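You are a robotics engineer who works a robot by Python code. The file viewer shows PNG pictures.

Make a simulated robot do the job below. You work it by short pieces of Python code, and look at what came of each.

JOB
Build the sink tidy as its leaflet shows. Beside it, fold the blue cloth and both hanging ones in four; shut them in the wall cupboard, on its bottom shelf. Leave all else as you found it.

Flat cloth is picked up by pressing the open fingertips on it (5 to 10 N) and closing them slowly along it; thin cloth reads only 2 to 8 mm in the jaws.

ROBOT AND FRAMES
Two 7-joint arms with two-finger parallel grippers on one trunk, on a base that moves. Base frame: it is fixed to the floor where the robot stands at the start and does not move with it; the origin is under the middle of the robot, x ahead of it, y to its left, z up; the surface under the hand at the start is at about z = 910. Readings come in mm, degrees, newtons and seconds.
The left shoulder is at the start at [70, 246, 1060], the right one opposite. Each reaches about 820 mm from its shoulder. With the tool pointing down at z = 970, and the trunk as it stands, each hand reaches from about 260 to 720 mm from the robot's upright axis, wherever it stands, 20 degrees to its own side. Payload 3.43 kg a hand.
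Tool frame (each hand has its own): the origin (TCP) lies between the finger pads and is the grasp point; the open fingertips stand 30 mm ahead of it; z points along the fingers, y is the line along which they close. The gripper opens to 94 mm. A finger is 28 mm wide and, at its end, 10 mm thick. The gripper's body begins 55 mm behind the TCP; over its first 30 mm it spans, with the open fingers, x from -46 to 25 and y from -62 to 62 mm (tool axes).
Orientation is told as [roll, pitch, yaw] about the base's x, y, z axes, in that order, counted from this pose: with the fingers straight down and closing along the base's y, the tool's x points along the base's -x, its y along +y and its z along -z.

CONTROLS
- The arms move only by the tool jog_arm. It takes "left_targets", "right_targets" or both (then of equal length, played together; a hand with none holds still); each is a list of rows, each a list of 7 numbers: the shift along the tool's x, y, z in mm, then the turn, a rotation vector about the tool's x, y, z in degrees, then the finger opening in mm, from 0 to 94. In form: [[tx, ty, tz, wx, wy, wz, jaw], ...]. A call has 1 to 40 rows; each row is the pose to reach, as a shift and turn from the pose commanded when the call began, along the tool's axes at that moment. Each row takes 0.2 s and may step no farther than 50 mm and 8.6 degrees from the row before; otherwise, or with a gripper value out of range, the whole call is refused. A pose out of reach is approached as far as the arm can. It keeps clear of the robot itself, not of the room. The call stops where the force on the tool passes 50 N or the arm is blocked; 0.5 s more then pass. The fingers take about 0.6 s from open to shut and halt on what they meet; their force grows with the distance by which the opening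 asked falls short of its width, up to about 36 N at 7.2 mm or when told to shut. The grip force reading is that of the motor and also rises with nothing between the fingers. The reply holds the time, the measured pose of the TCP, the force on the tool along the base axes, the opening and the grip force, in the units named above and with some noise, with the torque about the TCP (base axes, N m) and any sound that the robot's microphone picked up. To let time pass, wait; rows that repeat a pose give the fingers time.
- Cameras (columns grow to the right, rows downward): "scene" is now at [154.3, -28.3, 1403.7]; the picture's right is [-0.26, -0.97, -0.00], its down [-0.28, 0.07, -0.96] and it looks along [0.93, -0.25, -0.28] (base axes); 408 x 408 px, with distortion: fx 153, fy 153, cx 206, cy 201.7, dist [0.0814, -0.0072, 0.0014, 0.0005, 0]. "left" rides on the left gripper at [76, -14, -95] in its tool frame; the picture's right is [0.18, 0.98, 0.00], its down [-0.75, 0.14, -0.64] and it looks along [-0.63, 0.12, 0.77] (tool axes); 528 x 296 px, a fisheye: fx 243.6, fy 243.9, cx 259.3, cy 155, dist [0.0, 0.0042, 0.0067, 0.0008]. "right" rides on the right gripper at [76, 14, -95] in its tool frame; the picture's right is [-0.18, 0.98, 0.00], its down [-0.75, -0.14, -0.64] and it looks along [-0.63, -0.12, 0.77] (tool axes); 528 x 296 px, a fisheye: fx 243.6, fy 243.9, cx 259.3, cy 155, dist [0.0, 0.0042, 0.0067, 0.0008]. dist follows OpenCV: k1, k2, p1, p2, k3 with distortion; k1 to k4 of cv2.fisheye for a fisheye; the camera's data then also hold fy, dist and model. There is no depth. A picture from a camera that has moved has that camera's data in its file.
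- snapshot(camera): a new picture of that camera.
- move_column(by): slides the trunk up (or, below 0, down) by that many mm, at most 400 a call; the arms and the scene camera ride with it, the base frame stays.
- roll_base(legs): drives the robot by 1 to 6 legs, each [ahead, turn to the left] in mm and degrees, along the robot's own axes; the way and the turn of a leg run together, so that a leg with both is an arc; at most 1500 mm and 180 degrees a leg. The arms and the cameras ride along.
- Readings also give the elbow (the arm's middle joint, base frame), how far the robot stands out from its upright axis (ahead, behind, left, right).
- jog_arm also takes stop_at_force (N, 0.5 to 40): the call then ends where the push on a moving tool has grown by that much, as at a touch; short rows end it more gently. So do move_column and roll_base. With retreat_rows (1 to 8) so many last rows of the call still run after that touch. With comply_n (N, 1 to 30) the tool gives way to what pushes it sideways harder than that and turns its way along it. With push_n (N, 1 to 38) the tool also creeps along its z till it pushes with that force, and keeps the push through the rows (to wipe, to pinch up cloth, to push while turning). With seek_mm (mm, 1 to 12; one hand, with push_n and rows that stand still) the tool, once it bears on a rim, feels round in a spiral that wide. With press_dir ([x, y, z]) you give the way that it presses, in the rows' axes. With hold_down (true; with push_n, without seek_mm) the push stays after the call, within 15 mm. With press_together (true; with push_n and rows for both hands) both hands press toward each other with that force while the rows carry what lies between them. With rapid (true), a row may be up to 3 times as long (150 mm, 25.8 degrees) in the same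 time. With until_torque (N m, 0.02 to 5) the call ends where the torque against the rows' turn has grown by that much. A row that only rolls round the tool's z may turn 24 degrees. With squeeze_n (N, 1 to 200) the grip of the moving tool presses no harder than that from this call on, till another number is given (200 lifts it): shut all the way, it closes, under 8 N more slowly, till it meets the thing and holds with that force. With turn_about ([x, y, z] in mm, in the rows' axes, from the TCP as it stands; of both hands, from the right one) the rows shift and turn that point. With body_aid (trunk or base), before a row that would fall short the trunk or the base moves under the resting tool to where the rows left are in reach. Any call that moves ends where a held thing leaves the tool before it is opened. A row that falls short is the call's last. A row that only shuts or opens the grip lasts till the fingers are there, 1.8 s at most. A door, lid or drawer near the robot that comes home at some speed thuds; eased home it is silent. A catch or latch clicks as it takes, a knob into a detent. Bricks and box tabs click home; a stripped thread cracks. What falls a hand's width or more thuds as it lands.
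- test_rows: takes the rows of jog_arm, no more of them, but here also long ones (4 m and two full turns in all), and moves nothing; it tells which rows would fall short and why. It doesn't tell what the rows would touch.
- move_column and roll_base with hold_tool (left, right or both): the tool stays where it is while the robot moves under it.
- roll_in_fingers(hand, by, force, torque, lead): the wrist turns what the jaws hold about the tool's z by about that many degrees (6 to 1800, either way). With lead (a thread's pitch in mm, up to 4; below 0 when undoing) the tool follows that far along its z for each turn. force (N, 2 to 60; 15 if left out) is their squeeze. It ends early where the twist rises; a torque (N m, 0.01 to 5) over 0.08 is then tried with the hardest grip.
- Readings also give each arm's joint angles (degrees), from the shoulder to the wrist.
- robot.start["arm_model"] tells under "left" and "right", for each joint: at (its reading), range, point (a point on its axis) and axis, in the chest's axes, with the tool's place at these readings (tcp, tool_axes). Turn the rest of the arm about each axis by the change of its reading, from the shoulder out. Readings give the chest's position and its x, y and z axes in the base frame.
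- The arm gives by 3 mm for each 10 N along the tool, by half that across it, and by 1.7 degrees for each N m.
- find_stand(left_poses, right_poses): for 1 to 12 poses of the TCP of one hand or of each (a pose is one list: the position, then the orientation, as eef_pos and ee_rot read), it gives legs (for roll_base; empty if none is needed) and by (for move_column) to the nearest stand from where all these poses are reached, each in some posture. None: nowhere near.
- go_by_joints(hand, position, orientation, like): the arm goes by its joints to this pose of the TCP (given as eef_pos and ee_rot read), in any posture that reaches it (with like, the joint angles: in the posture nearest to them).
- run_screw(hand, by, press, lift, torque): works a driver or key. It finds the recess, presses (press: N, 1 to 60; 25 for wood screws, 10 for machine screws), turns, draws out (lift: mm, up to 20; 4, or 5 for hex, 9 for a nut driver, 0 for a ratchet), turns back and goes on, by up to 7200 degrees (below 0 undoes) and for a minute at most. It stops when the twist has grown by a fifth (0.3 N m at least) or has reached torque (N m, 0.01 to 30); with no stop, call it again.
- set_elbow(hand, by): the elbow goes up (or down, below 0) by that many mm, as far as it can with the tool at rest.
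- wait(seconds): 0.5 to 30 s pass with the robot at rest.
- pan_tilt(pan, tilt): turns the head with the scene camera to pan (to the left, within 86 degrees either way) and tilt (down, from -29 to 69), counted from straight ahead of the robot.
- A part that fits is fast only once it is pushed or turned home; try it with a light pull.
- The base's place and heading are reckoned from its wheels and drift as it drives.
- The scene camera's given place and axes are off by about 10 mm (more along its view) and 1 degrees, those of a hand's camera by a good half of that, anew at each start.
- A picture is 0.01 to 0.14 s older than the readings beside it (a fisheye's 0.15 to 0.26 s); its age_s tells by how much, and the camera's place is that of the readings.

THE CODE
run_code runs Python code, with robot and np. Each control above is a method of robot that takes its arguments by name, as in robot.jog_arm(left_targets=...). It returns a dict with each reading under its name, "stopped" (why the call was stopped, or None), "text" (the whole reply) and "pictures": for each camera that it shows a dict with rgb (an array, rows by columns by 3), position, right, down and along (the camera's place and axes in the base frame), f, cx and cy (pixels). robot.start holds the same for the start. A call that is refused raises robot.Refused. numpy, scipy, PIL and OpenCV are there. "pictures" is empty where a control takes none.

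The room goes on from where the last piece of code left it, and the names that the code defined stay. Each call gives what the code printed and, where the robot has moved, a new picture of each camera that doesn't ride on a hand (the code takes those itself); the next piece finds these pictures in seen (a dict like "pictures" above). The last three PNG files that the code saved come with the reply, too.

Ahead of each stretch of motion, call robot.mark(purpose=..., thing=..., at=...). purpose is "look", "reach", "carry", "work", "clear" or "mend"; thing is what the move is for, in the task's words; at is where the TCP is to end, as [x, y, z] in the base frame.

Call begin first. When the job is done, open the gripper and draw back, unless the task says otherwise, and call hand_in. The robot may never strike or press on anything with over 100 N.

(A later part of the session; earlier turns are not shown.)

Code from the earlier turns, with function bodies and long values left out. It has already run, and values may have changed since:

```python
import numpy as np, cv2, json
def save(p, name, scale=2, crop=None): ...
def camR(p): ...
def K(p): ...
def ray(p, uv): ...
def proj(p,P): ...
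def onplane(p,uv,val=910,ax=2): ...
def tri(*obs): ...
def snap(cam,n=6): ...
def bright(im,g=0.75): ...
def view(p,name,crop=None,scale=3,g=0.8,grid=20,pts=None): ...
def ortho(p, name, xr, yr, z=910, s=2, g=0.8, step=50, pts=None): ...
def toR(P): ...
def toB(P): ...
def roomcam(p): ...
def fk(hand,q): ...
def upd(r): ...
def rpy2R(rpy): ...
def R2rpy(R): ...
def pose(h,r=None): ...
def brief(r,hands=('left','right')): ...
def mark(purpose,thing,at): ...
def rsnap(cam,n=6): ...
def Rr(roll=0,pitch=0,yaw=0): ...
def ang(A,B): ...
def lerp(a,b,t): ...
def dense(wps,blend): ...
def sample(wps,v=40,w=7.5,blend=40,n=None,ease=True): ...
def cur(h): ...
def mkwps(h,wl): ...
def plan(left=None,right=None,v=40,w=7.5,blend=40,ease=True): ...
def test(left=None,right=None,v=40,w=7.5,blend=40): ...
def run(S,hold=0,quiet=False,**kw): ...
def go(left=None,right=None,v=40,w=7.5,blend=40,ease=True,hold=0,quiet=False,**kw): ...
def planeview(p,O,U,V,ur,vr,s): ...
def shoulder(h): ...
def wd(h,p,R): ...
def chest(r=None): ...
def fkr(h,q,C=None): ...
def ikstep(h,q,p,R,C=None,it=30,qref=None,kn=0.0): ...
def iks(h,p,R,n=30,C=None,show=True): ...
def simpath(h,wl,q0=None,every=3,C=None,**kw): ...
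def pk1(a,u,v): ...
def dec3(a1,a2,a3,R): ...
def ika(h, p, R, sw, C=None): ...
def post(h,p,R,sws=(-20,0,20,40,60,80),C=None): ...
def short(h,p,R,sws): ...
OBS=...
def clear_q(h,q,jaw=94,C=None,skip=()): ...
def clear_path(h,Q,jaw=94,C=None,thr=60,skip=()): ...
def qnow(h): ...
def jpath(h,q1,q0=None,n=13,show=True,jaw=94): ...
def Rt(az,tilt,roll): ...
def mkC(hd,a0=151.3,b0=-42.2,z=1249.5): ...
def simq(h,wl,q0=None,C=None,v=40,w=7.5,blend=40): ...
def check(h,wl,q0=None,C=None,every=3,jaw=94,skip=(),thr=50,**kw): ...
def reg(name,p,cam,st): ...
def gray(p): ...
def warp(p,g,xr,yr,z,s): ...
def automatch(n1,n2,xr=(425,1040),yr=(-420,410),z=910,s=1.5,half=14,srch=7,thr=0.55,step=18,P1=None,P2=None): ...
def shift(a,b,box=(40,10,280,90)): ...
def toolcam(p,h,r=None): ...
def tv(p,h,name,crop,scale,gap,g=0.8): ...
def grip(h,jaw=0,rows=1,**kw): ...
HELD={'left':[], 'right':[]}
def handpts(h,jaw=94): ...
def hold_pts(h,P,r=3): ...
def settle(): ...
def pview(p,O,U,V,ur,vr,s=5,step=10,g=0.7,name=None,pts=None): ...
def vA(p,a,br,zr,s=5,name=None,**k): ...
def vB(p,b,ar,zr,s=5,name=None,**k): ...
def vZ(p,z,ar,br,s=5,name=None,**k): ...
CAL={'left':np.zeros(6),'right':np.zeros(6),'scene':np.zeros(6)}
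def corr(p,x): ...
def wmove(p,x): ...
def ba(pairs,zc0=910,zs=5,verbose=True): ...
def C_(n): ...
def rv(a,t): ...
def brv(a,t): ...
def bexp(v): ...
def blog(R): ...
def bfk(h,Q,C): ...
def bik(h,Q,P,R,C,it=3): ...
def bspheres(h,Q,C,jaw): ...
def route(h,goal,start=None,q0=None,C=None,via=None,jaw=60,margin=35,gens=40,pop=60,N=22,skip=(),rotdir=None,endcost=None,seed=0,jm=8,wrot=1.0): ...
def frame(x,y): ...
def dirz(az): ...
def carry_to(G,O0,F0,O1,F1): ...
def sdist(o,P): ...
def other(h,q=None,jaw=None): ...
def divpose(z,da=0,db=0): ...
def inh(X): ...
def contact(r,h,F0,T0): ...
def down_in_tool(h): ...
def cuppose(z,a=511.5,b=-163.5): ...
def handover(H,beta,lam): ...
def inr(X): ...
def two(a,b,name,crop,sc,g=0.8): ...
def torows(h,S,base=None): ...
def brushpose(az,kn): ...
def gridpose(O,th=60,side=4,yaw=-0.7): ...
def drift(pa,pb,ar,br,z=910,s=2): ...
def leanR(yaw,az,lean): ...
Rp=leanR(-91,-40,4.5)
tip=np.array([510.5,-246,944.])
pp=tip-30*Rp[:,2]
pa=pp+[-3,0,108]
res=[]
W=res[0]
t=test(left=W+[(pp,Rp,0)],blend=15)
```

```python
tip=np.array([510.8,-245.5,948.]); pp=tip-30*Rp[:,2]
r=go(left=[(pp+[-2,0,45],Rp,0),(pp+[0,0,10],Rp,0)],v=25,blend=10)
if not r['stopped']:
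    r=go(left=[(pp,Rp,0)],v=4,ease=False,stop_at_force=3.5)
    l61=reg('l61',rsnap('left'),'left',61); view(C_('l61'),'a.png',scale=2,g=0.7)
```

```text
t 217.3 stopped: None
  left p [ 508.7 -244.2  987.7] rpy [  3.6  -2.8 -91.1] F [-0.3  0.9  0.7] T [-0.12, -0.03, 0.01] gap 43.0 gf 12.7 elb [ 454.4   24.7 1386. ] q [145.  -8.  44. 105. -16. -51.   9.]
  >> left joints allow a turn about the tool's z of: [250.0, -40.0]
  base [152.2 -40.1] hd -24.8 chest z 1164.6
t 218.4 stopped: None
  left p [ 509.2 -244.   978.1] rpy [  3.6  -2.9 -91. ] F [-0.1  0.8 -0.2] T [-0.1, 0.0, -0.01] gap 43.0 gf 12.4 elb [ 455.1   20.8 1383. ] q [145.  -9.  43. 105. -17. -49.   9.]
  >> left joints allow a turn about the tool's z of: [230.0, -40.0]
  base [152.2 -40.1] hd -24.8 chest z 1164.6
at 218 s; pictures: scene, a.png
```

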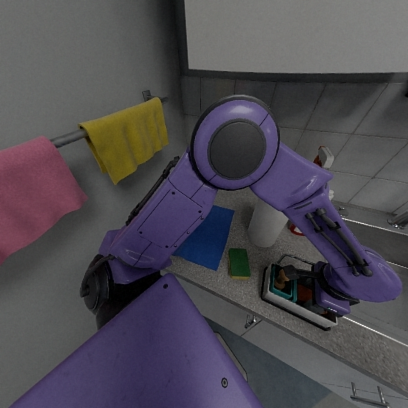

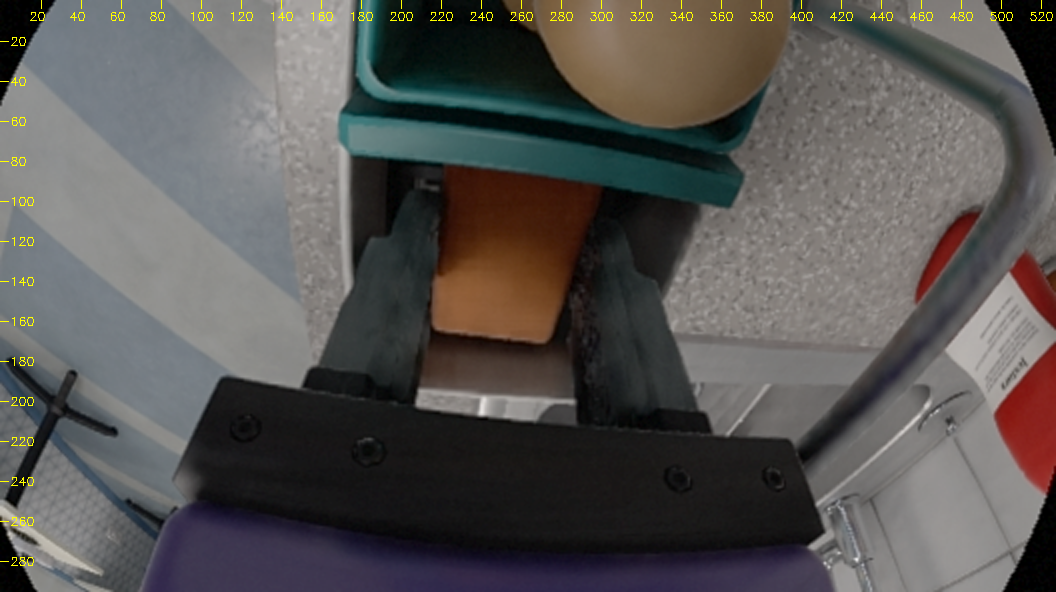

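```python
HELD['left']=[]
pu=pp-115*Rp[:,2]
mark('clear','orange sponge',pu)
r=grip('left',59,rows=2,squeeze_n=200)
r=go(left=[(pu,Rp,59)],v=35); settle()
l62=reg('l62',rsnap('left'),'left',62); view(C_('l62'),'a.png',scale=2,g=0.7)
vZ(C_('l62'),949,(450,580),(-310,-170),s=6,name='b.png',g=0.6)
s62=rsnap('scene'); view(s62,'c.png',crop=(240,230,370,350),scale=8)
```

```text
t 219.2 stopped: None
  left p [ 509.7 -243.8  977.7] rpy [  3.3  -2.8 -91.1] F [0.8 1.1 0.1] T [-0.07, 0.04, -0.02] gap 57.8 gf 0.1 elb [ 457.1   21.1 1382. ] q [144.  -9.  43. 105. -17. -50.   9.]
  >> left joints allow a turn about the tool's z of: [230.0, -40.0]
  base [152.2 -40.1] hd -24.8 chest z 1164.6
t 220.8 stopped: None
  left p [ 501.4 -238.1 1092.4] rpy [  3.5  -2.9 -91. ] F [-0.1  0.4  0.6] T [-0.05, 0.0, -0.02] gap 58.9 gf 0.0 elb [ 437.7   74.6 1417. ] q [154.  -0.  50. 103.  -7. -68.  12.]
  >> left joints allow a turn about the tool's z of: [260.0, -180.0]
  base [152.2 -40.1] hd -24.8 chest z 1164.8
at 221 s; pictures: scene, a.png, b.png, c.png
```

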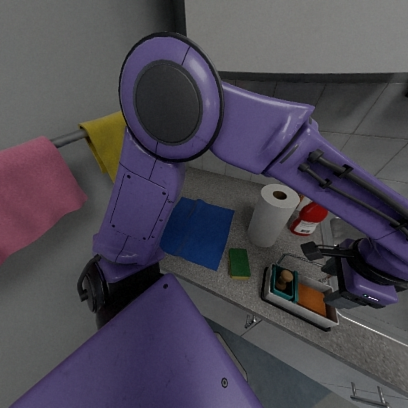

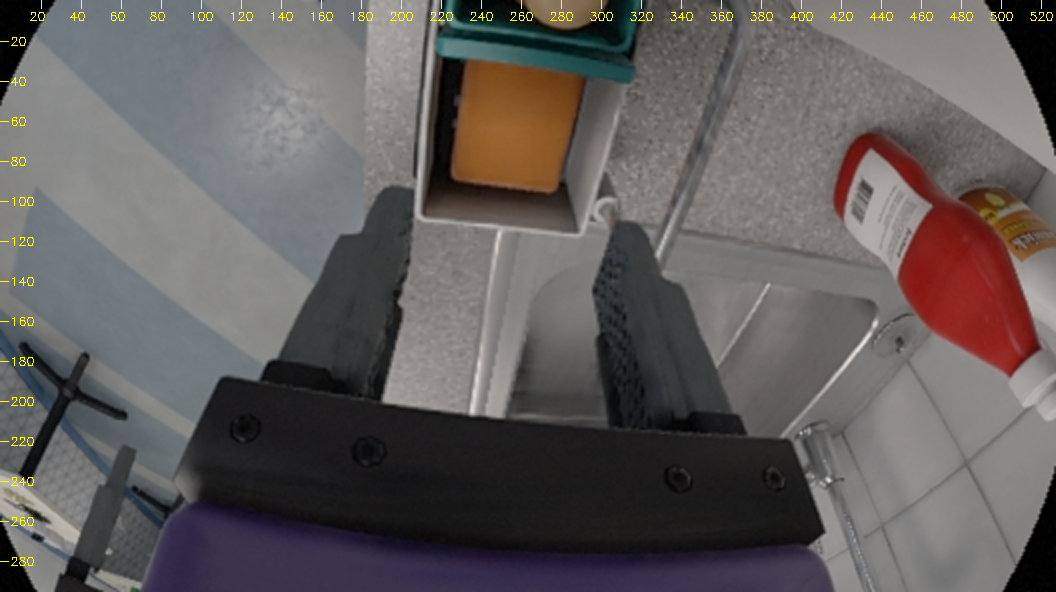

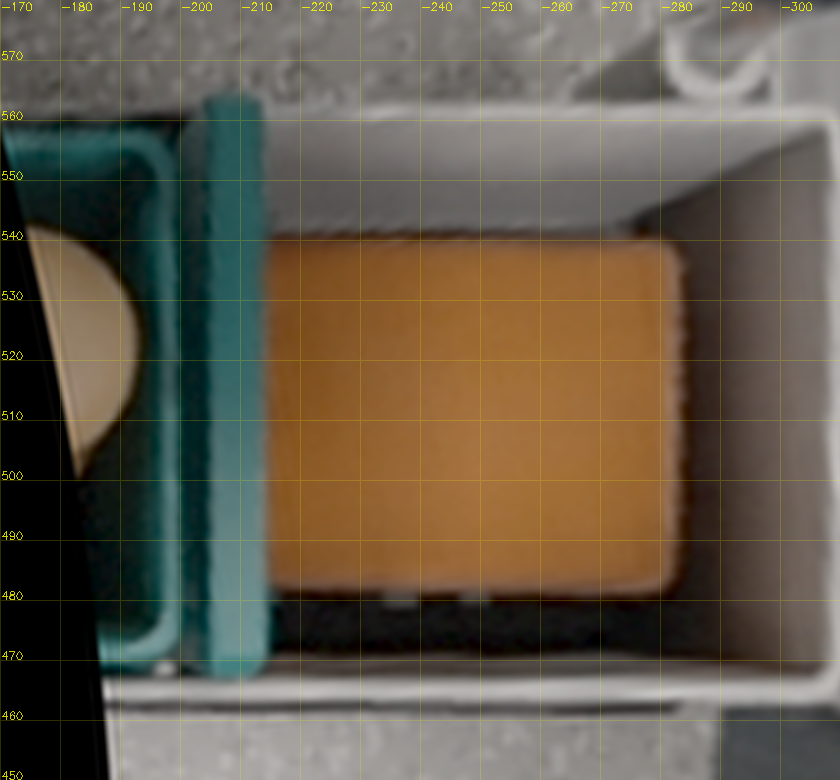

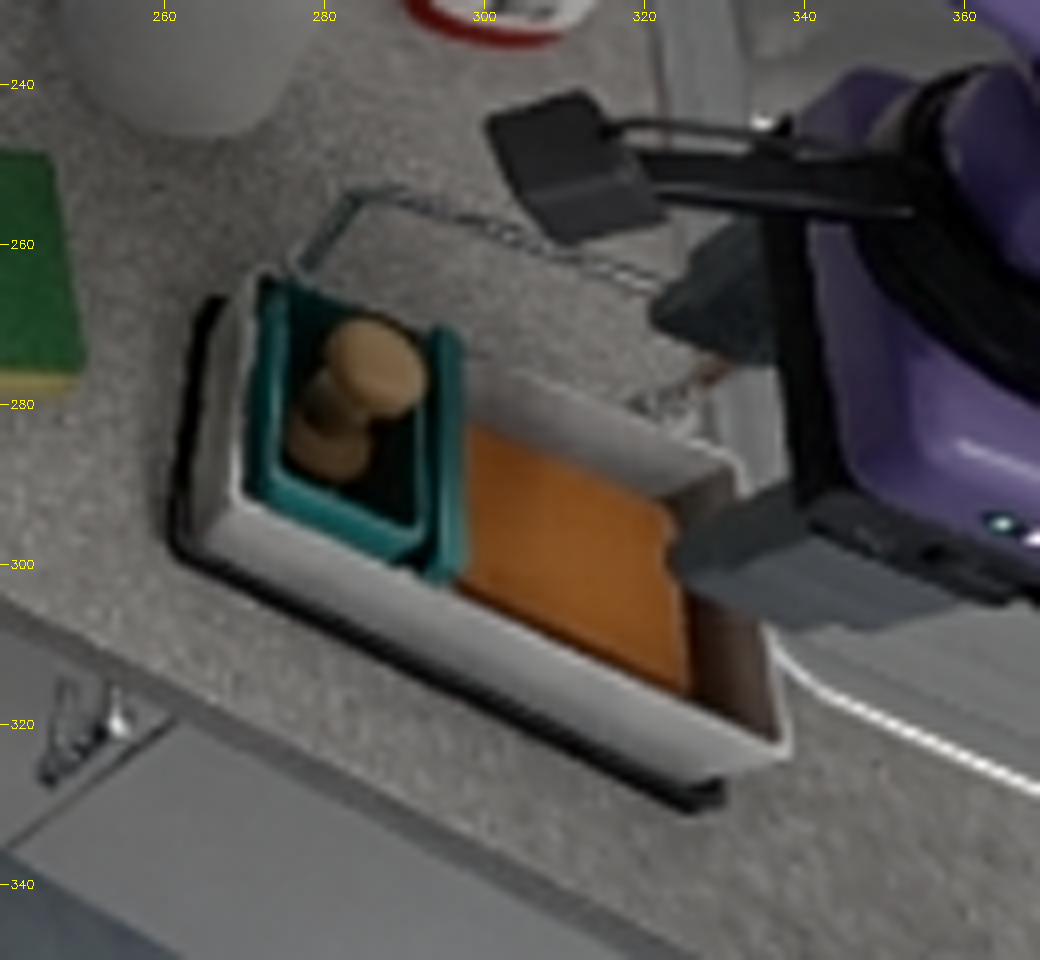

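```python
p=C_('l62'); print(p['position'])
view(p,'a.png',crop=(200,10,320,130),scale=8,grid=10,g=0.7)
s62=rsnap('scene',12)
rim=[[467,-292,974.5],[554,-292,974.5],[467,-135,974.5],[554,-135,974.5]]
view(s62,'b.png',crop=(260,250,350,335),scale=11,grid=10,pts=rim+[[538,-281,949],[483,-281,949],[538,-281,964]])
vZ(C_('l56'),932,(920,1020),(-65,45),s=8,name='c.png',g=0.6)
```

```text
[ 484.4 -154.8 1183. ]
at 221 s; pictures: a.png, b.png, c.png
```

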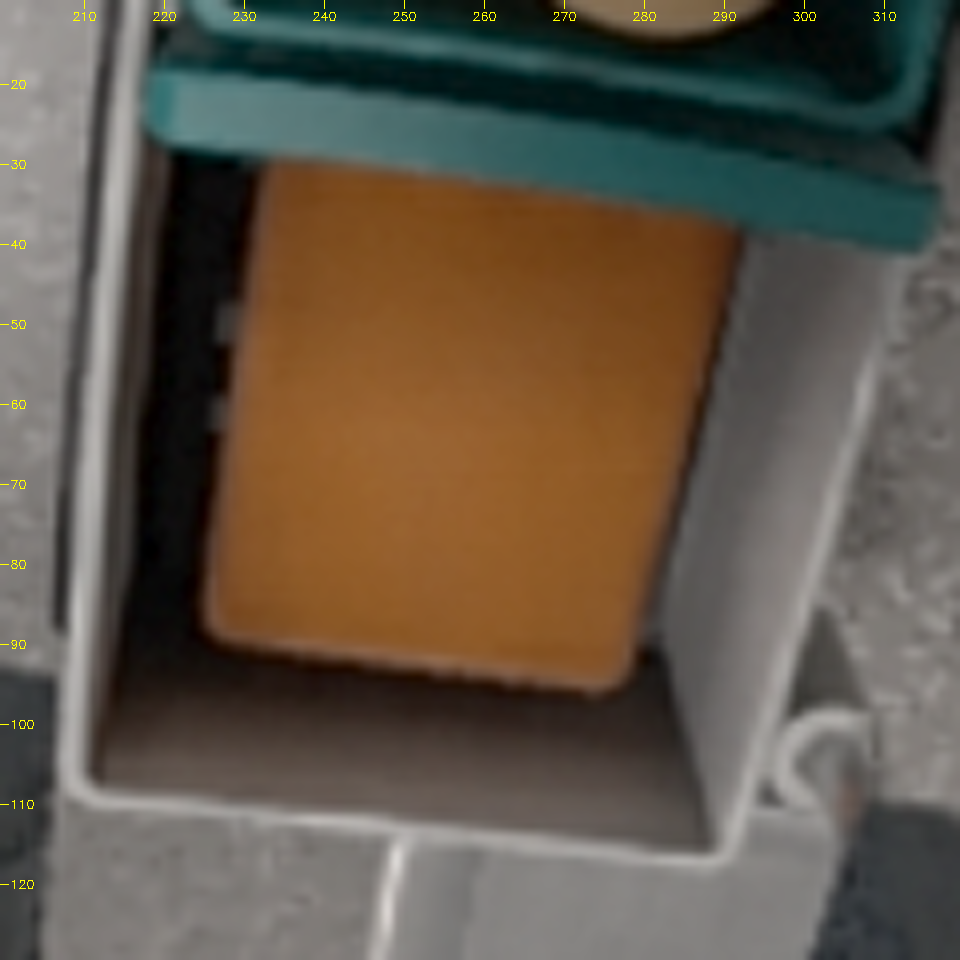

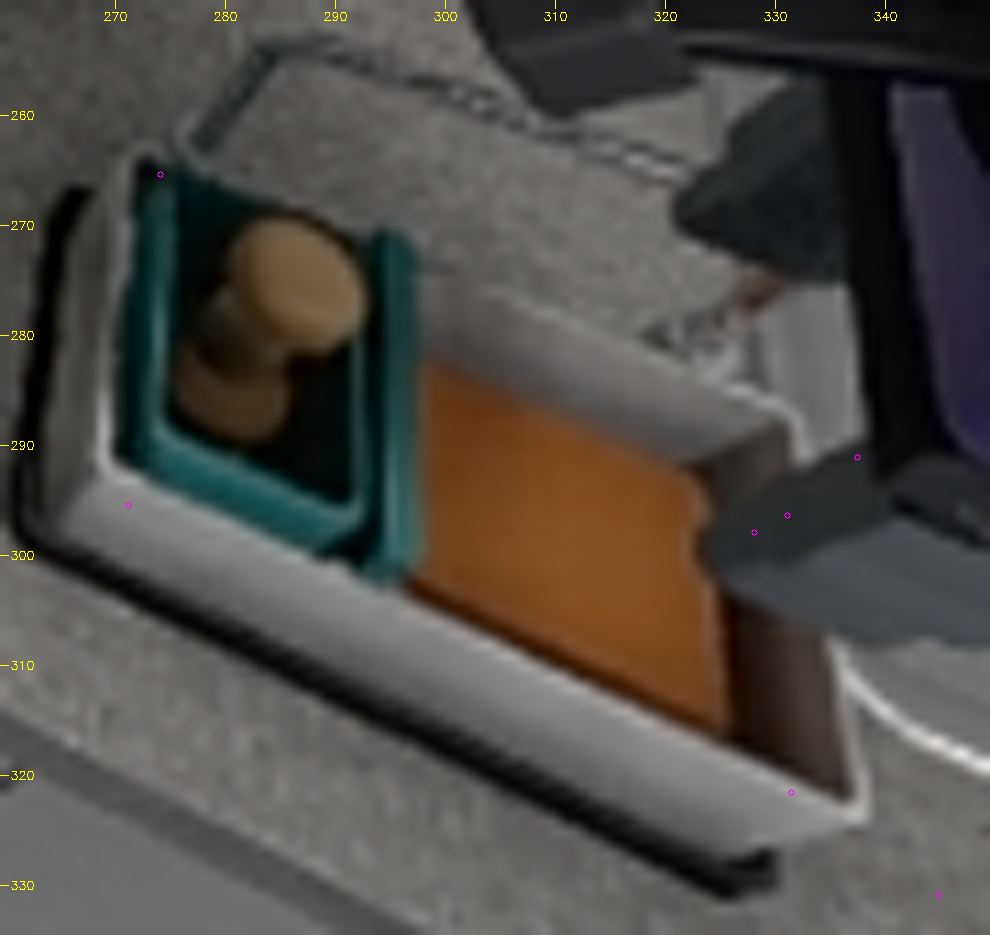

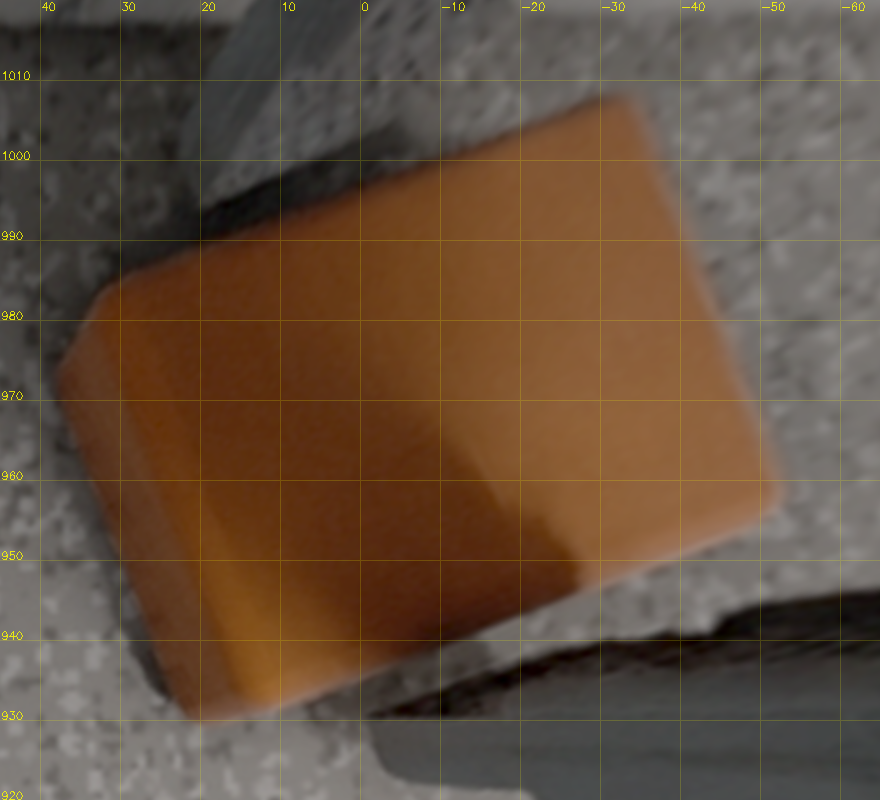

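```python
ims=[]
for n in ['l42','l46','l44']:
    vZ(C_(n),912,(420,820),(-20,420),s=2,name={'l42':'a.png','l46':'b.png','l44':'c.png'}[n],g=0.55)
print(CAL)
```

```text
{'left': array([ 2.3, -0.9, -1.6, -0.5,  0.2,  0.2]), 'right': array([1.1, 5.6, 2.1, 0.3, 0.2, 0.1]), 'scene': array([0., 0., 0., 0., 0., 0.])}
at 221 s; pictures: a.png, b.png, c.png
```

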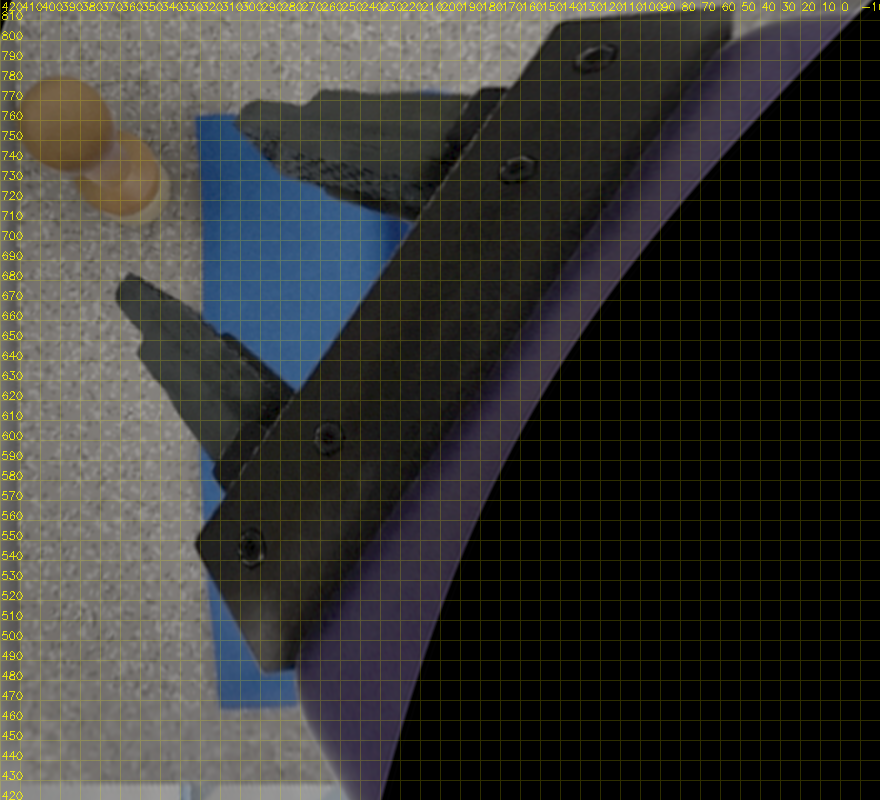

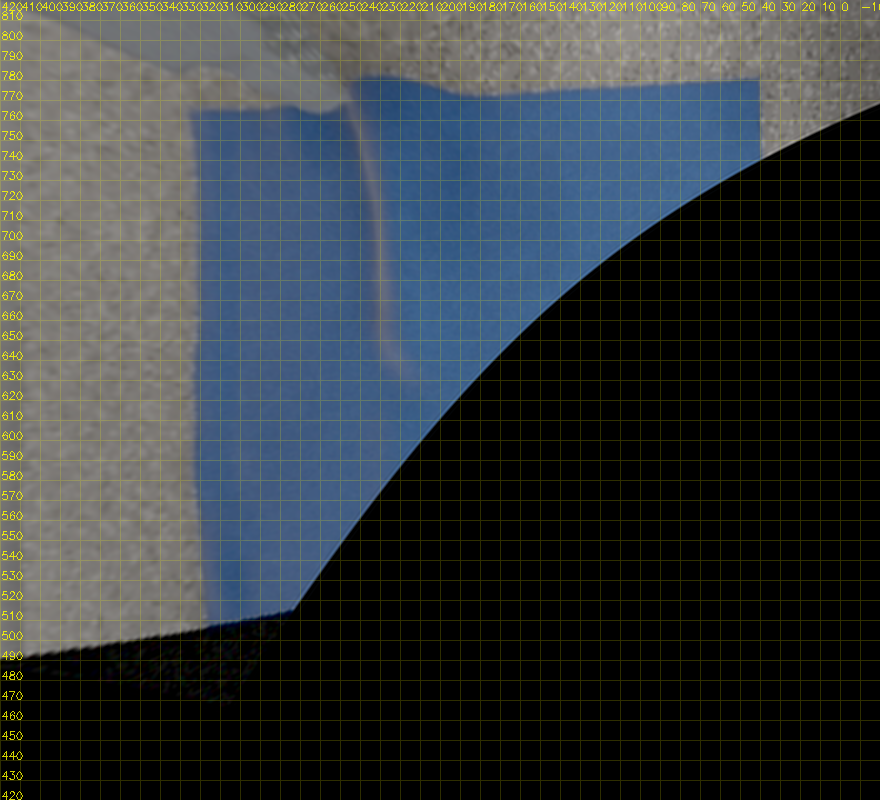

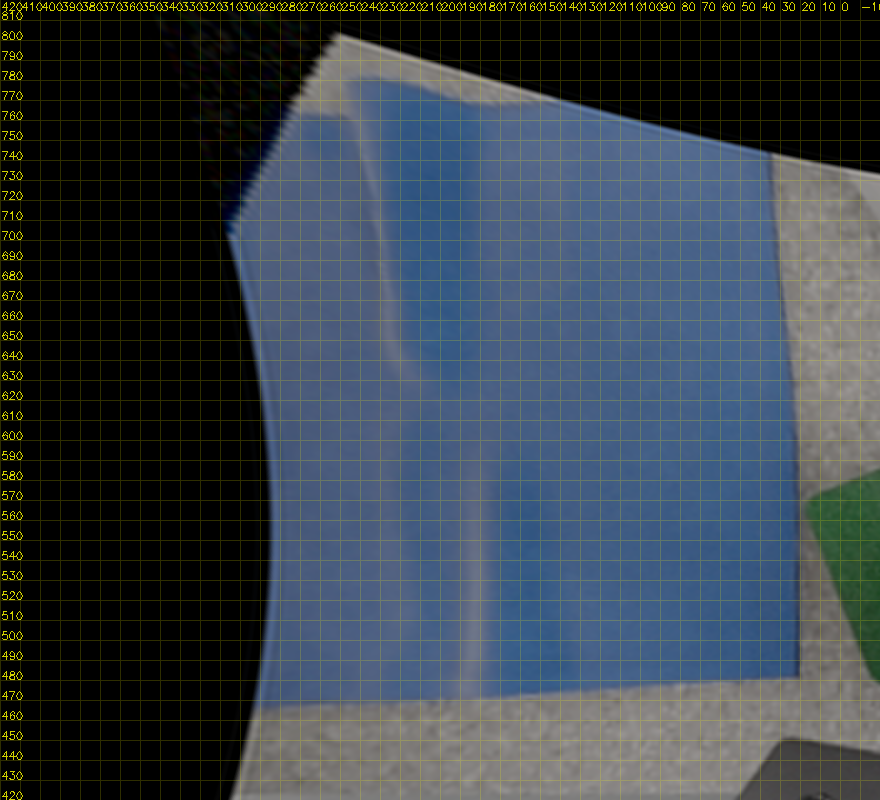

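```python
for hd in (37,45):
    C=mkC(hd,152,-40,1248); print('== hd',hd)
    for h,pts in (('right',[((742,287,940),leanR(0,0,20)),((750,180,1070),leanR(0,0,20)),((758,72,945),leanR(0,0,10)),((512,45,940),leanR(90,90,12)),((745,60,945),leanR(90,50,20))]),
                  ('left',[((487,277,940),Rr()),((495,170,1070),Rr()),((503,55,945),Rr()),((505,155,940),leanR(-90,-90,12)),((738,165,945),leanR(-90,-20,32))])):
        for p,R in pts:
            c,A=C; sh=c+A@[70,246.3 if h=='left' else -246.3,0]
            qs=[q for q in ika(h,np.array(p,float),R,10,C) if q[5]<0]
            print(h,p,round(np.linalg.norm(np.array(p)-190*R[:,2]-sh)),[np.round(q).astype(int).tolist() for q in qs],[{k:(round(v[0]),v[1]) for k,v in clear_q(h,q,50,C,('otherarm','counter')).items() if v[0]<45} for q in qs[:1]])
```

```text
== hd 37
right (742, 287, 940) 593 [[104, -14, 14, 49, -21, -56, 91]] [{'yellow': (20, 'wrist')}]
right (750, 180, 1070) 498 [[136, -1, 15, 86, -25, -50, 87]] [{}]
right (758, 72, 945) 470 [[126, 9, 6, 94, -25, -32, 70]] [{}]
right (512, 45, 940) 282 [] []
right (745, 60, 945) 422 [[131, 13, 1, 107, -13, -7, -47]] [{'roll': (-25, 'cam')}]
left (487, 277, 940) 450 [[129, -13, 23, 99, -10, -36, 13]] [{'yellow': (19, 'fore'), 'pink': (0, 'fore'), 'rail': (18, 'fore')}]
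left (495, 170, 1070) 436 [[149, -14, 40, 103, 0, -53, 28]] [{}]
left (503, 55, 945) 480 [] []
left (505, 155, 940) 462 [[130, -22, 29, 96, 14, -36, -87]] [{}]
left (738, 165, 945) 601 [] []
== hd 45
right (742, 287, 940) 558 [[111, -5, 12, 65, -28, -48, 96]] [{'yellow': (20, 'wrist')}]
right (750, 180, 1070) 463 [[141, 6, 9, 96, -29, -46, 89]] [{}]
right (758, 72, 945) 438 [[132, 17, -2, 103, -32, -28, 73]] [{}]
right (512, 45, 940) 250 [] []
right (745, 60, 945) 392 [[137, 21, -8, 114, -20, -2, -45]] [{'roll': (-25, 'cam')}]
left (487, 277, 940) 484 [[126, -20, 26, 90, -6, -41, 11]] [{'yellow': (19, 'wrist'), 'pink': (8, 'fore'), 'rail': (26, 'fore')}]
left (495, 170, 1070) 468 [[147, -20, 44, 95, 2, -57, 26]] [{}]
left (503, 55, 945) 506 [] []
left (505, 155, 940) 493 [] []
left (738, 165, 945) 632 [] []
at 221 s; pictures: none, as the robot has not moved
```

```python
def show(h,p,R,C,sws=(10,),skip=('otherarm','counter'),jaw=50,thr=40):
    c,A=C; sh=c+A@[70,246.3 if h=='left' else -246.3,0]; p=np.array(p,float)
    print(h,np.round(p).astype(int).tolist(),'wd',round(np.linalg.norm(p-190*R[:,2]-sh)))
    for sw in sws:
        qs=[q for q in ika(h,p,R,sw,C) if abs(q[2])<120]
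        if qs: print('     sw',sw,' | '.join(str(np.round(q).astype(int).tolist()) for q in qs),{k:(round(v[0]),v[1]) for k,v in clear_q(h,qs[0],jaw,C,skip).items() if v[0]<thr})
        else: print('     sw',sw,'-')
for z in (1248,1190):
    C=mkC(17,152,-40,z); print('F1 trunk',z)
    for p in ((515,58,940),(630,65,1060),(742,72,945)):
        show('right',p,leanR(90,-90,13),C,(0,20))
    for p in ((502,278,940),(615,283,1060),(730,290,945)):
        show('left',p,leanR(90,90,15),C,(0,))
```

```text
F1 trunk 1248
right [515, 58, 940] wd 438
     sw 0 -
     sw 20 [128, -16, 36, 103, -26, -52, 11] | [128, -16, 36, 103, 126, 52, 163] {'gsponge': (36, 'finger')}
right [630, 65, 1060] wd 497
     sw 0 [140, -20, 23, 86, 9, -71, -18] | [140, -20, 23, 86, 150, 71, 123] {}
     sw 20 [133, -7, 35, 86, -11, -76, -2] | [133, -7, 35, 86, 127, 76, 135] {}
right [742, 72, 945] wd 595
     sw 0 [105, -22, 6, 48, 11, -77, -24] | [105, -22, 6, 48, 147, 77, 113] {}
     sw 20 [103, -13, 23, 48, -10, -80, -15] | [103, -13, 23, 48, 124, 80, 119] {}
left [502, 278, 940] wd 376
     sw 0 [136, -10, 11, 117, -35, -26, 134] | [136, -10, 11, 117, 131, 26, -59] {}
left [615, 283, 1060] wd 468
     sw 0 [142, -9, 12, 94, -6, -55, 117] | [142, -9, 12, 94, 145, 56, -93] {'yellow': (33, 'grip')}
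left [730, 290, 945] wd 596
     sw 0 [104, -14, 4, 47, 0, -67, 116] | [104, -14, 4, 47, 144, 67, -101] {}
F1 trunk 1190
right [515, 58, 940] wd 425
     sw 0 -
     sw 20 [136, -12, 40, 106, -20, -59, 10] | [136, -12, 40, 106, 128, 59, 158] {'gsponge': (36, 'finger')}
right [630, 65, 1060] wd 500
     sw 0 [146, -18, 25, 85, 13, -79, -16] | [146, -18, 25, 85, 148, 79, 119] {}
     sw 20 [139, -5, 37, 85, -5, -85, -1] | [139, -5, 37, 85, 126, 85, 130] {}
right [742, 72, 945] wd 586
     sw 0 [114, -21, 9, 52, 12, -81, -23] | [114, -21, 9, 52, 146, 81, 111] {}
     sw 20 [111, -12, 26, 52, -7, -85, -13] | [111, -12, 26, 52, 124, 85, 118] {'roll': (34, 'fore')}
left [502, 278, 940] wd 361
     sw 0 [147, -8, 12, 121, -24, -33, 126] | [147, -8, 12, 121, 139, 33, -71] {}
left [615, 283, 1060] wd 471
     sw 0 [148, -8, 13, 94, -1, -64, 116] | [148, -8, 13, 94, 144, 64, -99] {'yellow': (33, 'grip')}
left [730, 290, 945] wd 587
     sw 0 [113, -13, 6, 52, 2, -71, 116] | [113, -13, 6, 52, 143, 71, -103] {}
at 221 s; pictures: none, as the robot has not moved
```

```python
C=mkC(55,152,-40,1200); print('yellow')
for roll in (90,-90):
    print('roll',roll)
    show('left',(520,325,1185),Rt(75,135,roll),C,(0,20,40),skip=('otherarm','counter','yellow'))
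    show('right',(765,325,1185),Rt(80,135,roll),C,(0,20,40),skip=('otherarm','counter','yellow'))
    show('left',(500,230,950),Rt(75,40,roll),C,(0,20,40),skip=('otherarm','counter','yellow'))
    show('right',(745,230,950),Rt(80,40,roll),C,(0,20,40),skip=('otherarm','counter','yellow'))
C=mkC(78,130,-190,1200); print('pink')
for roll in (90,-90):
    print('roll',roll)
    show('left',(155,325,1165),Rt(90,135,roll),C,(0,20,40),skip=('otherarm','counter','yellow','pink'))
    show('right',(425,325,1165),Rt(90,135,roll),C,(0,20,40),skip=('otherarm','counter','yellow','pink'))
```

```text
yellow
roll 90
left [520, 325, 1185] wd 518
     sw 0 -
     sw 20 -
     sw 40 -
right [765, 325, 1185] wd 493
     sw 0 [120, 11, -6, 87, -155, -137, 162] | [120, 11, -6, 87, -79, 137, -122] {'leftwall': (38, 'finger')}
     sw 20 [120, 26, 7, 87, -88, 124, -124] {'leftwall': (38, 'finger')}
     sw 40 [115, 40, 24, 87, 154, -109, 127] | [115, 40, 24, 87, -96, 109, -123] {'leftwall': (38, 'finger')}
left [500, 230, 950] wd 491
     sw 0 -
     sw 20 -
     sw 40 -
right [745, 230, 950] wd 418
     sw 0 [136, 14, -14, 108, 106, -31, 142] | [136, 14, -14, 108, -90, 31, -54] {}
     sw 20 [139, 31, -5, 108, 90, -14, 135] | [139, 31, -5, 108, -97, 14, -52] {}
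     sw 40 [139, 48, 6, 108, -61, -4, -91] | [139, 48, 6, 108, 117, 4, 87] {'roll': (26, 'fore')}
roll -90
left [520, 325, 1185] wd 518
     sw 0 -
     sw 20 -
     sw 40 -
right [765, 325, 1185] wd 493
     sw 0 [120, 11, -6, 87, -155, -137, -18] | [120, 11, -6, 87, -79, 137, 58] {'leftwall': (38, 'finger')}
     sw 20 [120, 26, 7, 87, -88, 124, 56] {'leftwall': (38, 'finger')}
     sw 40 [115, 40, 24, 87, 154, -109, -53] | [115, 40, 24, 87, -96, 109, 57] {'leftwall': (38, 'finger')}
left [500, 230, 950] wd 491
     sw 0 -
     sw 20 -
     sw 40 -
right [745, 230, 950] wd 418
     sw 0 [136, 14, -14, 108, 106, -31, -38] | [136, 14, -14, 108, -90, 31, 126] {}
     sw 20 [139, 31, -5, 108, 90, -14, -45] | [139, 31, -5, 108, -97, 14, 128] {}
     sw 40 [139, 48, 6, 108, -61, -4, 89] | [139, 48, 6, 108, 117, 4, -93] {'roll': (26, 'fore')}
pink
roll 90
left [155, 325, 1165] wd 400
     sw 0 -
     sw 20 -
     sw 40 -
right [425, 325, 1165] wd 403
     sw 0 -
     sw 20 [124, 13, 13, 111, -138, -157, 143] {'leftwall': (39, 'finger')}
     sw 40 [117, 29, 25, 111, -96, 137, -170] {'leftwall': (39, 'finger')}
roll -90
left [155, 325, 1165] wd 400
     sw 0 -
     sw 20 -
     sw 40 -
right [425, 325, 1165] wd 403
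     sw 0 -
     sw 20 [124, 13, 13, 111, -138, -157, -37] | [124, 13, 13, 111, -94, 157, 7] {'leftwall': (39, 'finger')}
     sw 40 [117, 29, 25, 111, -96, 137, 10] {'leftwall': (39, 'finger')}
at 221 s; pictures: none, as the robot has not moved
```

```python
other('left')
for pt,yaw,lean,az in (((420,-400,1135),45,10,-30),((440,-430,1150),48,25,-40),((400,-420,1120),48,0,0)):
    Rq=leanR(yaw,az,lean); print(pt,wd('right',pt,Rq))
    for sw in (25,):
        for q in ika('right',np.array(pt,float),Rq,sw):
            if q[5]<0: print(np.round(q)); jpath('right',q,jaw=58)
```

```text
(420, -400, 1135) 333.1460561401043
(440, -430, 1150) 321.01682143154187
(400, -420, 1120) 346.5888039420308
at 221 s; pictures: none, as the robot has not moved
```

```python
for pt,yaw,lean,az in (((420,-400,1135),45,10,-30),((440,-430,1100),48,25,-20),((470,-380,1110),48,10,-20)):
    print(pt); post('right',np.array(pt,float),leanR(yaw,az,lean),sws=(20,35,50))
```

```text
(420, -400, 1135)
  sw 20 -
  sw 35 -
  sw 50 -
(440, -430, 1100)
  sw 20 -
  sw 35 -
  sw 50 -
(470, -380, 1110)
  sw 20 -
  sw 35 elb [ 133. -447. 1411.] [167, 30, 29, 121, -24, -69, -8] | [167, 30, 29, 121, 118, 69, 134]
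  sw 50 elb [ 138. -499. 1369.] [157, 41, 40, 121, -33, -80, 5] | [157, 41, 40, 121, 102, 80, 139] | [-23, 139, -140, 121, -33, -80, 5] | [-23, 139, -140, 121, 102, 80, 139]
at 221 s; pictures: none, as the robot has not moved
```

```python
C1=mkC(17,152,-40,1248)
qr,qlf=qnow('right'),qnow('left')
print(fkr('right',qr,C1)[0],fkr('left',qlf,C1)[0])
OBS.pop('otherarm',None)
def jsim(h,q0,q1,C,jaw=50,n=13):
    Q=[np.array(q0)+(np.array(q1)-q0)*t for t in np.linspace(0,1,n)]
    for q in Q[::2]:
        P,R,pts,_=fkr(h,q,C); print('   ',np.round(P),'z',np.round(R[:,2],2).tolist(),'elb',np.round(pts[3]))
    clear_path(h,Q,jaw,C)
RR1=leanR(90,-90,13); RL1=leanR(90,90,15)
for sw in (25,35):
  for q in ika('right',np.array([515,58,1010.]),RR1,sw,C1):
    if q[5]<0: print(np.round(q)); jsim('right',qr,q,C1)
```

```text
[ 534.3 -213.4 1188.2] [ 545.9   44.5 1175.8]
[135.  -8.  43. 106. -24. -63.  14.]
    [ 534. -213. 1188.] z [0.0, 0.01, -1.0] elb [ 418. -515. 1282.]
    [ 661. -139. 1215.] z [0.58, 0.08, -0.81] elb [ 460. -476. 1333.]
    [ 711.  -17. 1266.] z [0.8, 0.4, -0.45] elb [ 492. -421. 1377.]
    [ 663.  116. 1270.] z [0.55, 0.79, -0.27] elb [ 511. -355. 1411.]
    [ 560.  185. 1195.] z [0.05, 0.88, -0.47] elb [ 515. -282. 1432.]
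    [ 491.  151. 1079.] z [-0.23, 0.46, -0.86] elb [ 505. -207. 1439.]
    [ 515.   58. 1010.] z [0.0, -0.22, -0.97] elb [ 481. -135. 1432.]
  clear: {'cupboard': (58, 'grip', 4), 'roll': (29, 'finger', 2), 'gsponge': (56, 'finger', 12)}
[129.  -2.  48. 106. -32. -70.  23.]
    [ 534. -213. 1188.] z [0.0, 0.01, -1.0] elb [ 418. -515. 1282.]
    [ 667. -140. 1217.] z [0.6, 0.09, -0.8] elb [ 459. -478. 1329.]
    [ 717.  -17. 1273.] z [0.8, 0.44, -0.41] elb [ 492. -428. 1367.]
    [ 662.  116. 1279.] z [0.51, 0.83, -0.22] elb [ 516. -366. 1396.]
    [ 553.  182. 1200.] z [-0.02, 0.9, -0.44] elb [ 527. -297. 1413.]
    [ 484.  144. 1081.] z [-0.29, 0.44, -0.85] elb [ 525. -225. 1419.]
    [ 515.   58. 1010.] z [0.0, -0.22, -0.97] elb [ 509. -155. 1412.]
  clear: {'cupboard': (53, 'grip', 5), 'roll': (30, 'finger', 2), 'gsponge': (56, 'finger', 12)}
at 221 s; pictures: none, as the robot has not moved
```

```python
RR1=leanR(-87,-90,6); RL1=leanR(-87,90,14)
def arc(p0,p1,h,n=9):
    p0,p1=np.array(p0,float),np.array(p1,float)
    return [p0+(p1-p0)*(1-np.cos(t))/2+[0,0,h*np.sin(t)] for t in np.linspace(0,np.pi,n)[1:]]
def simq2(h,wl,q0,C,n=30):
    P0,R0_=fkr(h,q0,C)[:2]; S=sample([(P0,R0_,50)]+[(np.array(p,float),R,50) for p,R in wl],blend=20,n=n); Q=[]; q=np.array(q0,float)[None]; E=[]
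    for p,R,j in S:
        q,e=bik(h,q,p[None],R[None],C); q,e=bik(h,q,p[None],R[None],C); Q.append(q[0]); E.append(e[0])
    return S,Q,E
def rep(h,wl,q0,C,n=24,every=4,skip=('counter',),thr=60,jaw=50):
    S,Q,E=simq2(h,wl,q0,C,n)
    for i in list(range(every-1,n,every)): print('  ',i,np.round(S[i][0]),np.round(Q[i]).astype(int).tolist(),'elb',np.round(fkr(h,Q[i],C)[2][3]),'ERR %.2f'%E[i] if E[i]>5e-3 else '')
    clear_path(h,Q,jaw,C,thr=thr,skip=skip); return Q
for z in (1248,):
    C1=mkC(17,152,-40,z); print('trunk',z)
    Q=rep('right',[((520,0,1080),RR1),((515,58,940),RR1)],qr,C1,n=12)
    Q=rep('right',[(p,RR1) for p in arc((515,58,940),(742,72,945),75)],Q[-1],C1,n=12)
    Q=rep('left',[((502,278,1000),RL1),((502,278,940),RL1)],qlf,C1,n=12)
    Q=rep('left',[(p,RL1) for p in arc((502,278,940),(730,290,945),75)],Q[-1],C1,n=12)
```

```text
trunk 1248
   3 [ 526.  -97. 1129.] [123, 56, 72, 135, 76, 106, -35] elb [ 511. -421. 1341.] 
   7 [ 519.   16. 1042.] [107, 28, 71, 119, 72, 95, -18] elb [ 571. -284. 1320.] 
   11 [515.  58. 940.] [95, 16, 66, 107, 64, 86, -11] elb [ 580. -224. 1261.] 
  clear: {'roll': (52, 'fore', 11), 'gsponge': (24, 'finger', 9)}
   3 [ 580.   62. 1008.] [102, 19, 69, 100, 72, 93, -26] elb [ 577. -238. 1298.] 
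   7 [ 690.   69. 1005.] [100, 14, 67, 76, 75, 94, -46] elb [ 576. -214. 1287.] 
   11 [742.  72. 945.] [91, 7, 65, 55, 76, 90, -56] elb [ 571. -177. 1240.] 
  clear: {'roll': (-6, 'fore', 11), 'gsponge': (37, 'finger', 0)}
   3 [ 528.  138. 1105.] [149, 8, 41, 114, -22, -62, -4] elb [ 300.  283. 1486.] 
   7 [ 508.  244. 1026.] [143, 14, 28, 121, -44, -55, -20] elb [ 315.  326. 1458.] 
   11 [502. 278. 940.] [131, 10, 21, 118, -61, -44, -20] elb [ 360.  325. 1414.] 
  clear: {'leftwall': (17, 'upper', 8), 'yellow': (22, 'cam', 7), 'pink': (-23, 'fore', 9), 'rail': (-8, 'fore', 11)}
   3 [ 568.  281. 1008.] [133, 14, 27, 106, -45, -59, -31] elb [ 346.  336. 1423.] 
   7 [ 677.  287. 1005.] [118, 7, 32, 74, -35, -72, -41] elb [ 397.  314. 1360.] 
   11 [730. 290. 945.] [100, 0, 34, 47, -33, -76, -48] elb [ 429.  284. 1272.] 
  clear: {'leftwall': (15, 'upper', 2), 'yellow': (-11, 'fore', 7), 'pink': (-35, 'upper', 7), 'rail': (-19, 'upper', 7)}
at 221 s; pictures: none, as the robot has not moved
```

```python
def qsw(h,q,sw,C):
    P,R=fkr(h,q,C)[:2]; qs=ika(h,P,R,sw,C)
    return min(qs,key=lambda x:np.abs(x-q).sum()) if qs else None
C1=mkC(17,152,-40,1248)
for sw in (2,8):
    q0=qsw('left',qlf,sw,C1); print('left sw',sw,q0 if q0 is None else np.round(q0))
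    if q0 is None: continue
    Q=rep('left',[((502,278,1000),RL1),((502,278,940),RL1)],q0,C1,n=12)
    Q=rep('left',[(p,RL1) for p in arc((502,278,940),(730,290,945),75)],Q[-1],C1,n=12)
qa=simq2('right',[((520,0,1080),RR1),((515,58,1000),RR1)],qr,C1,12)[1][-1]
for sw in (20,30):
    q0=qsw('right',qa,sw,C1); print('right sw',sw,np.round(q0),fkr('right',qa,C1)[2][3],fkr('right',q0,C1)[2][3])
    Q=rep('right',[((515,58,940),RR1)]+[(p,RR1) for p in arc((515,58,940),(742,72,945),75)],q0,C1,n=12)
```

```text
left sw 2 [165. -11.  41. 103.  13. -64.  -5.]
   3 [ 528.  138. 1105.] [159, -6, 32, 114, -2, -54, -24] elb [ 279.  210. 1507.] 
   7 [ 508.  244. 1026.] [150, -4, 19, 121, -22, -40, -42] elb [ 315.  238. 1484.] 
   11 [502. 278. 940.] [136, -10, 10, 118, -34, -26, -45] elb [ 371.  227. 1433.] 
  clear: {'leftwall': (54, 'cam', 9), 'yellow': (22, 'cam', 7), 'pink': (18, 'cam', 7)}
   3 [ 568.  281. 1008.] [139, -2, 16, 106, -25, -46, -49] elb [ 353.  260. 1449.] 
   7 [ 677.  287. 1005.] [123, -4, 18, 74, -17, -63, -53] elb [ 402.  265. 1380.] 
   11 [730. 290. 945.] [103, -7, 18, 47, -15, -70, -55] elb [ 433.  256. 1285.] 
  clear: {'leftwall': (42, 'cam', 10), 'yellow': (13, 'cam', 5), 'pink': (11, 'upper', 8), 'rail': (29, 'upper', 8)}
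left sw 8 [161.  -7.  43. 103.   6. -65.   1.]
   3 [ 528.  138. 1105.] [156, -1, 35, 114, -10, -56, -17] elb [ 286.  235. 1503.] 
   7 [ 508.  244. 1026.] [148, 2, 21, 121, -31, -44, -34] elb [ 316.  266. 1480.] 
   11 [502. 278. 940.] [135, -4, 13, 118, -45, -30, -35] elb [ 369.  254. 1432.] 
  clear: {'leftwall': (54, 'cam', 9), 'yellow': (22, 'cam', 7), 'pink': (18, 'cam', 7), 'rail': (44, 'fore', 9)}
   3 [ 568.  281. 1008.] [138, 3, 19, 106, -33, -50, -42] elb [ 351.  286. 1444.] 
   7 [ 677.  287. 1005.] [121, 0, 23, 74, -24, -65, -48] elb [ 400.  283. 1375.] 
   11 [730. 290. 945.] [102, -5, 23, 47, -22, -72, -52] elb [ 432.  266. 1282.] 
  clear: {'leftwall': (42, 'cam', 10), 'yellow': (10, 'fore', 7), 'pink': (-4, 'upper', 8), 'rail': (14, 'upper', 8)}
right sw 20 [138.  -9.  40. 111. 131.  49. -23.] [ 577.5 -235.  1293.8] [ 469.4 -135.3 1444.3]
   3 [554.  60. 996.] [134, -7, 37, 104, 130, 52, -29] elb [ 485. -138. 1430.] 
   7 [ 678.   68. 1010.] [124, -5, 31, 79, 128, 67, -50] elb [ 521. -143. 1386.] 
   11 [742.  72. 945.] [106, -8, 27, 55, 127, 71, -60] elb [ 544. -122. 1301.] 
  clear: {'roll': (31, 'fore', 11), 'gsponge': (37, 'finger', 1)}
right sw 30 [132.  -2.  44. 111. 117.  55. -16.] [ 577.5 -235.  1293.8] [ 499.  -158.4 1427. ]
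   3 [554.  60. 996.] [129, -1, 41, 104, 117, 58, -23] elb [ 511. -161. 1414.] 
   7 [ 678.   68. 1010.] [120, 0, 37, 79, 117, 71, -47] elb [ 536. -161. 1374.] 
   11 [742.  72. 945.] [104, -4, 34, 55, 117, 74, -58] elb [ 552. -134. 1293.] 
  clear: {'roll': (24, 'fore', 11), 'gsponge': (37, 'finger', 1)}
at 221 s; pictures: none, as the robot has not moved
```

```python
mark('reach','blue cloth',[546,45,1176])
r=robot.move_column(by=84); upd(r)
r=robot.set_elbow(hand='left',by=25); brief(r,('left',))
r=robot.roll_base(legs=[[0,42]]); brief(r)
r=robot.pan_tilt(pan=12,tilt=52); upd(r); settle()
s63=reg('s63',rsnap('scene',10),'scene',63); l63=reg('l63',rsnap('left'),'left',63); r63=reg('r63',rsnap('right'),'right',63)
view(s63,'a.png',scale=2.5); view(C_('l63'),'b.png',scale=2); view(C_('r63'),'c.png',scale=2)
```

```text
t 224.2 stopped: None
  left p [ 502.3 -237.8 1176.3] rpy [  3.4  -2.8 -91. ] F [-0.2  0.4  0.6] T [-0.06, -0.02, 0.01] gap 58.9 gf 0.0 elb [ 396.7   59.4 1511. ] q [161.  -7.  44. 103.   5. -65.   1.]
  base [152.2 -40.1] hd -24.8 chest z 1248.0
t 226.7 stopped: None
  left p [ 546.2   39.2 1176.7] rpy [  3.5  -2.8 -50.1] F [-0.3  0.8 -0.1] T [-0.1, -0.05, -0.02] gap 58.9 gf 0.0 elb [ 271.6  196.1 1511. ] q [161.  -7.  44. 103.   5. -65.   1.]
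  right p [ 531.  -218.5 1188.1] rpy [ -0.    0.3 -86.2] F [0.2 0.2 0.2] T [-0.04, 0.03, -0.01] gap 58.8 gf 0.1 elb [ 411.1 -517.6 1283. ] q [138.  84.  70. 139.  66. 131. -69.]
  base [151.4 -35.8] hd 15.9 chest z 1248.0
at 229 s; pictures: scene, a.png, b.png, c.png
```

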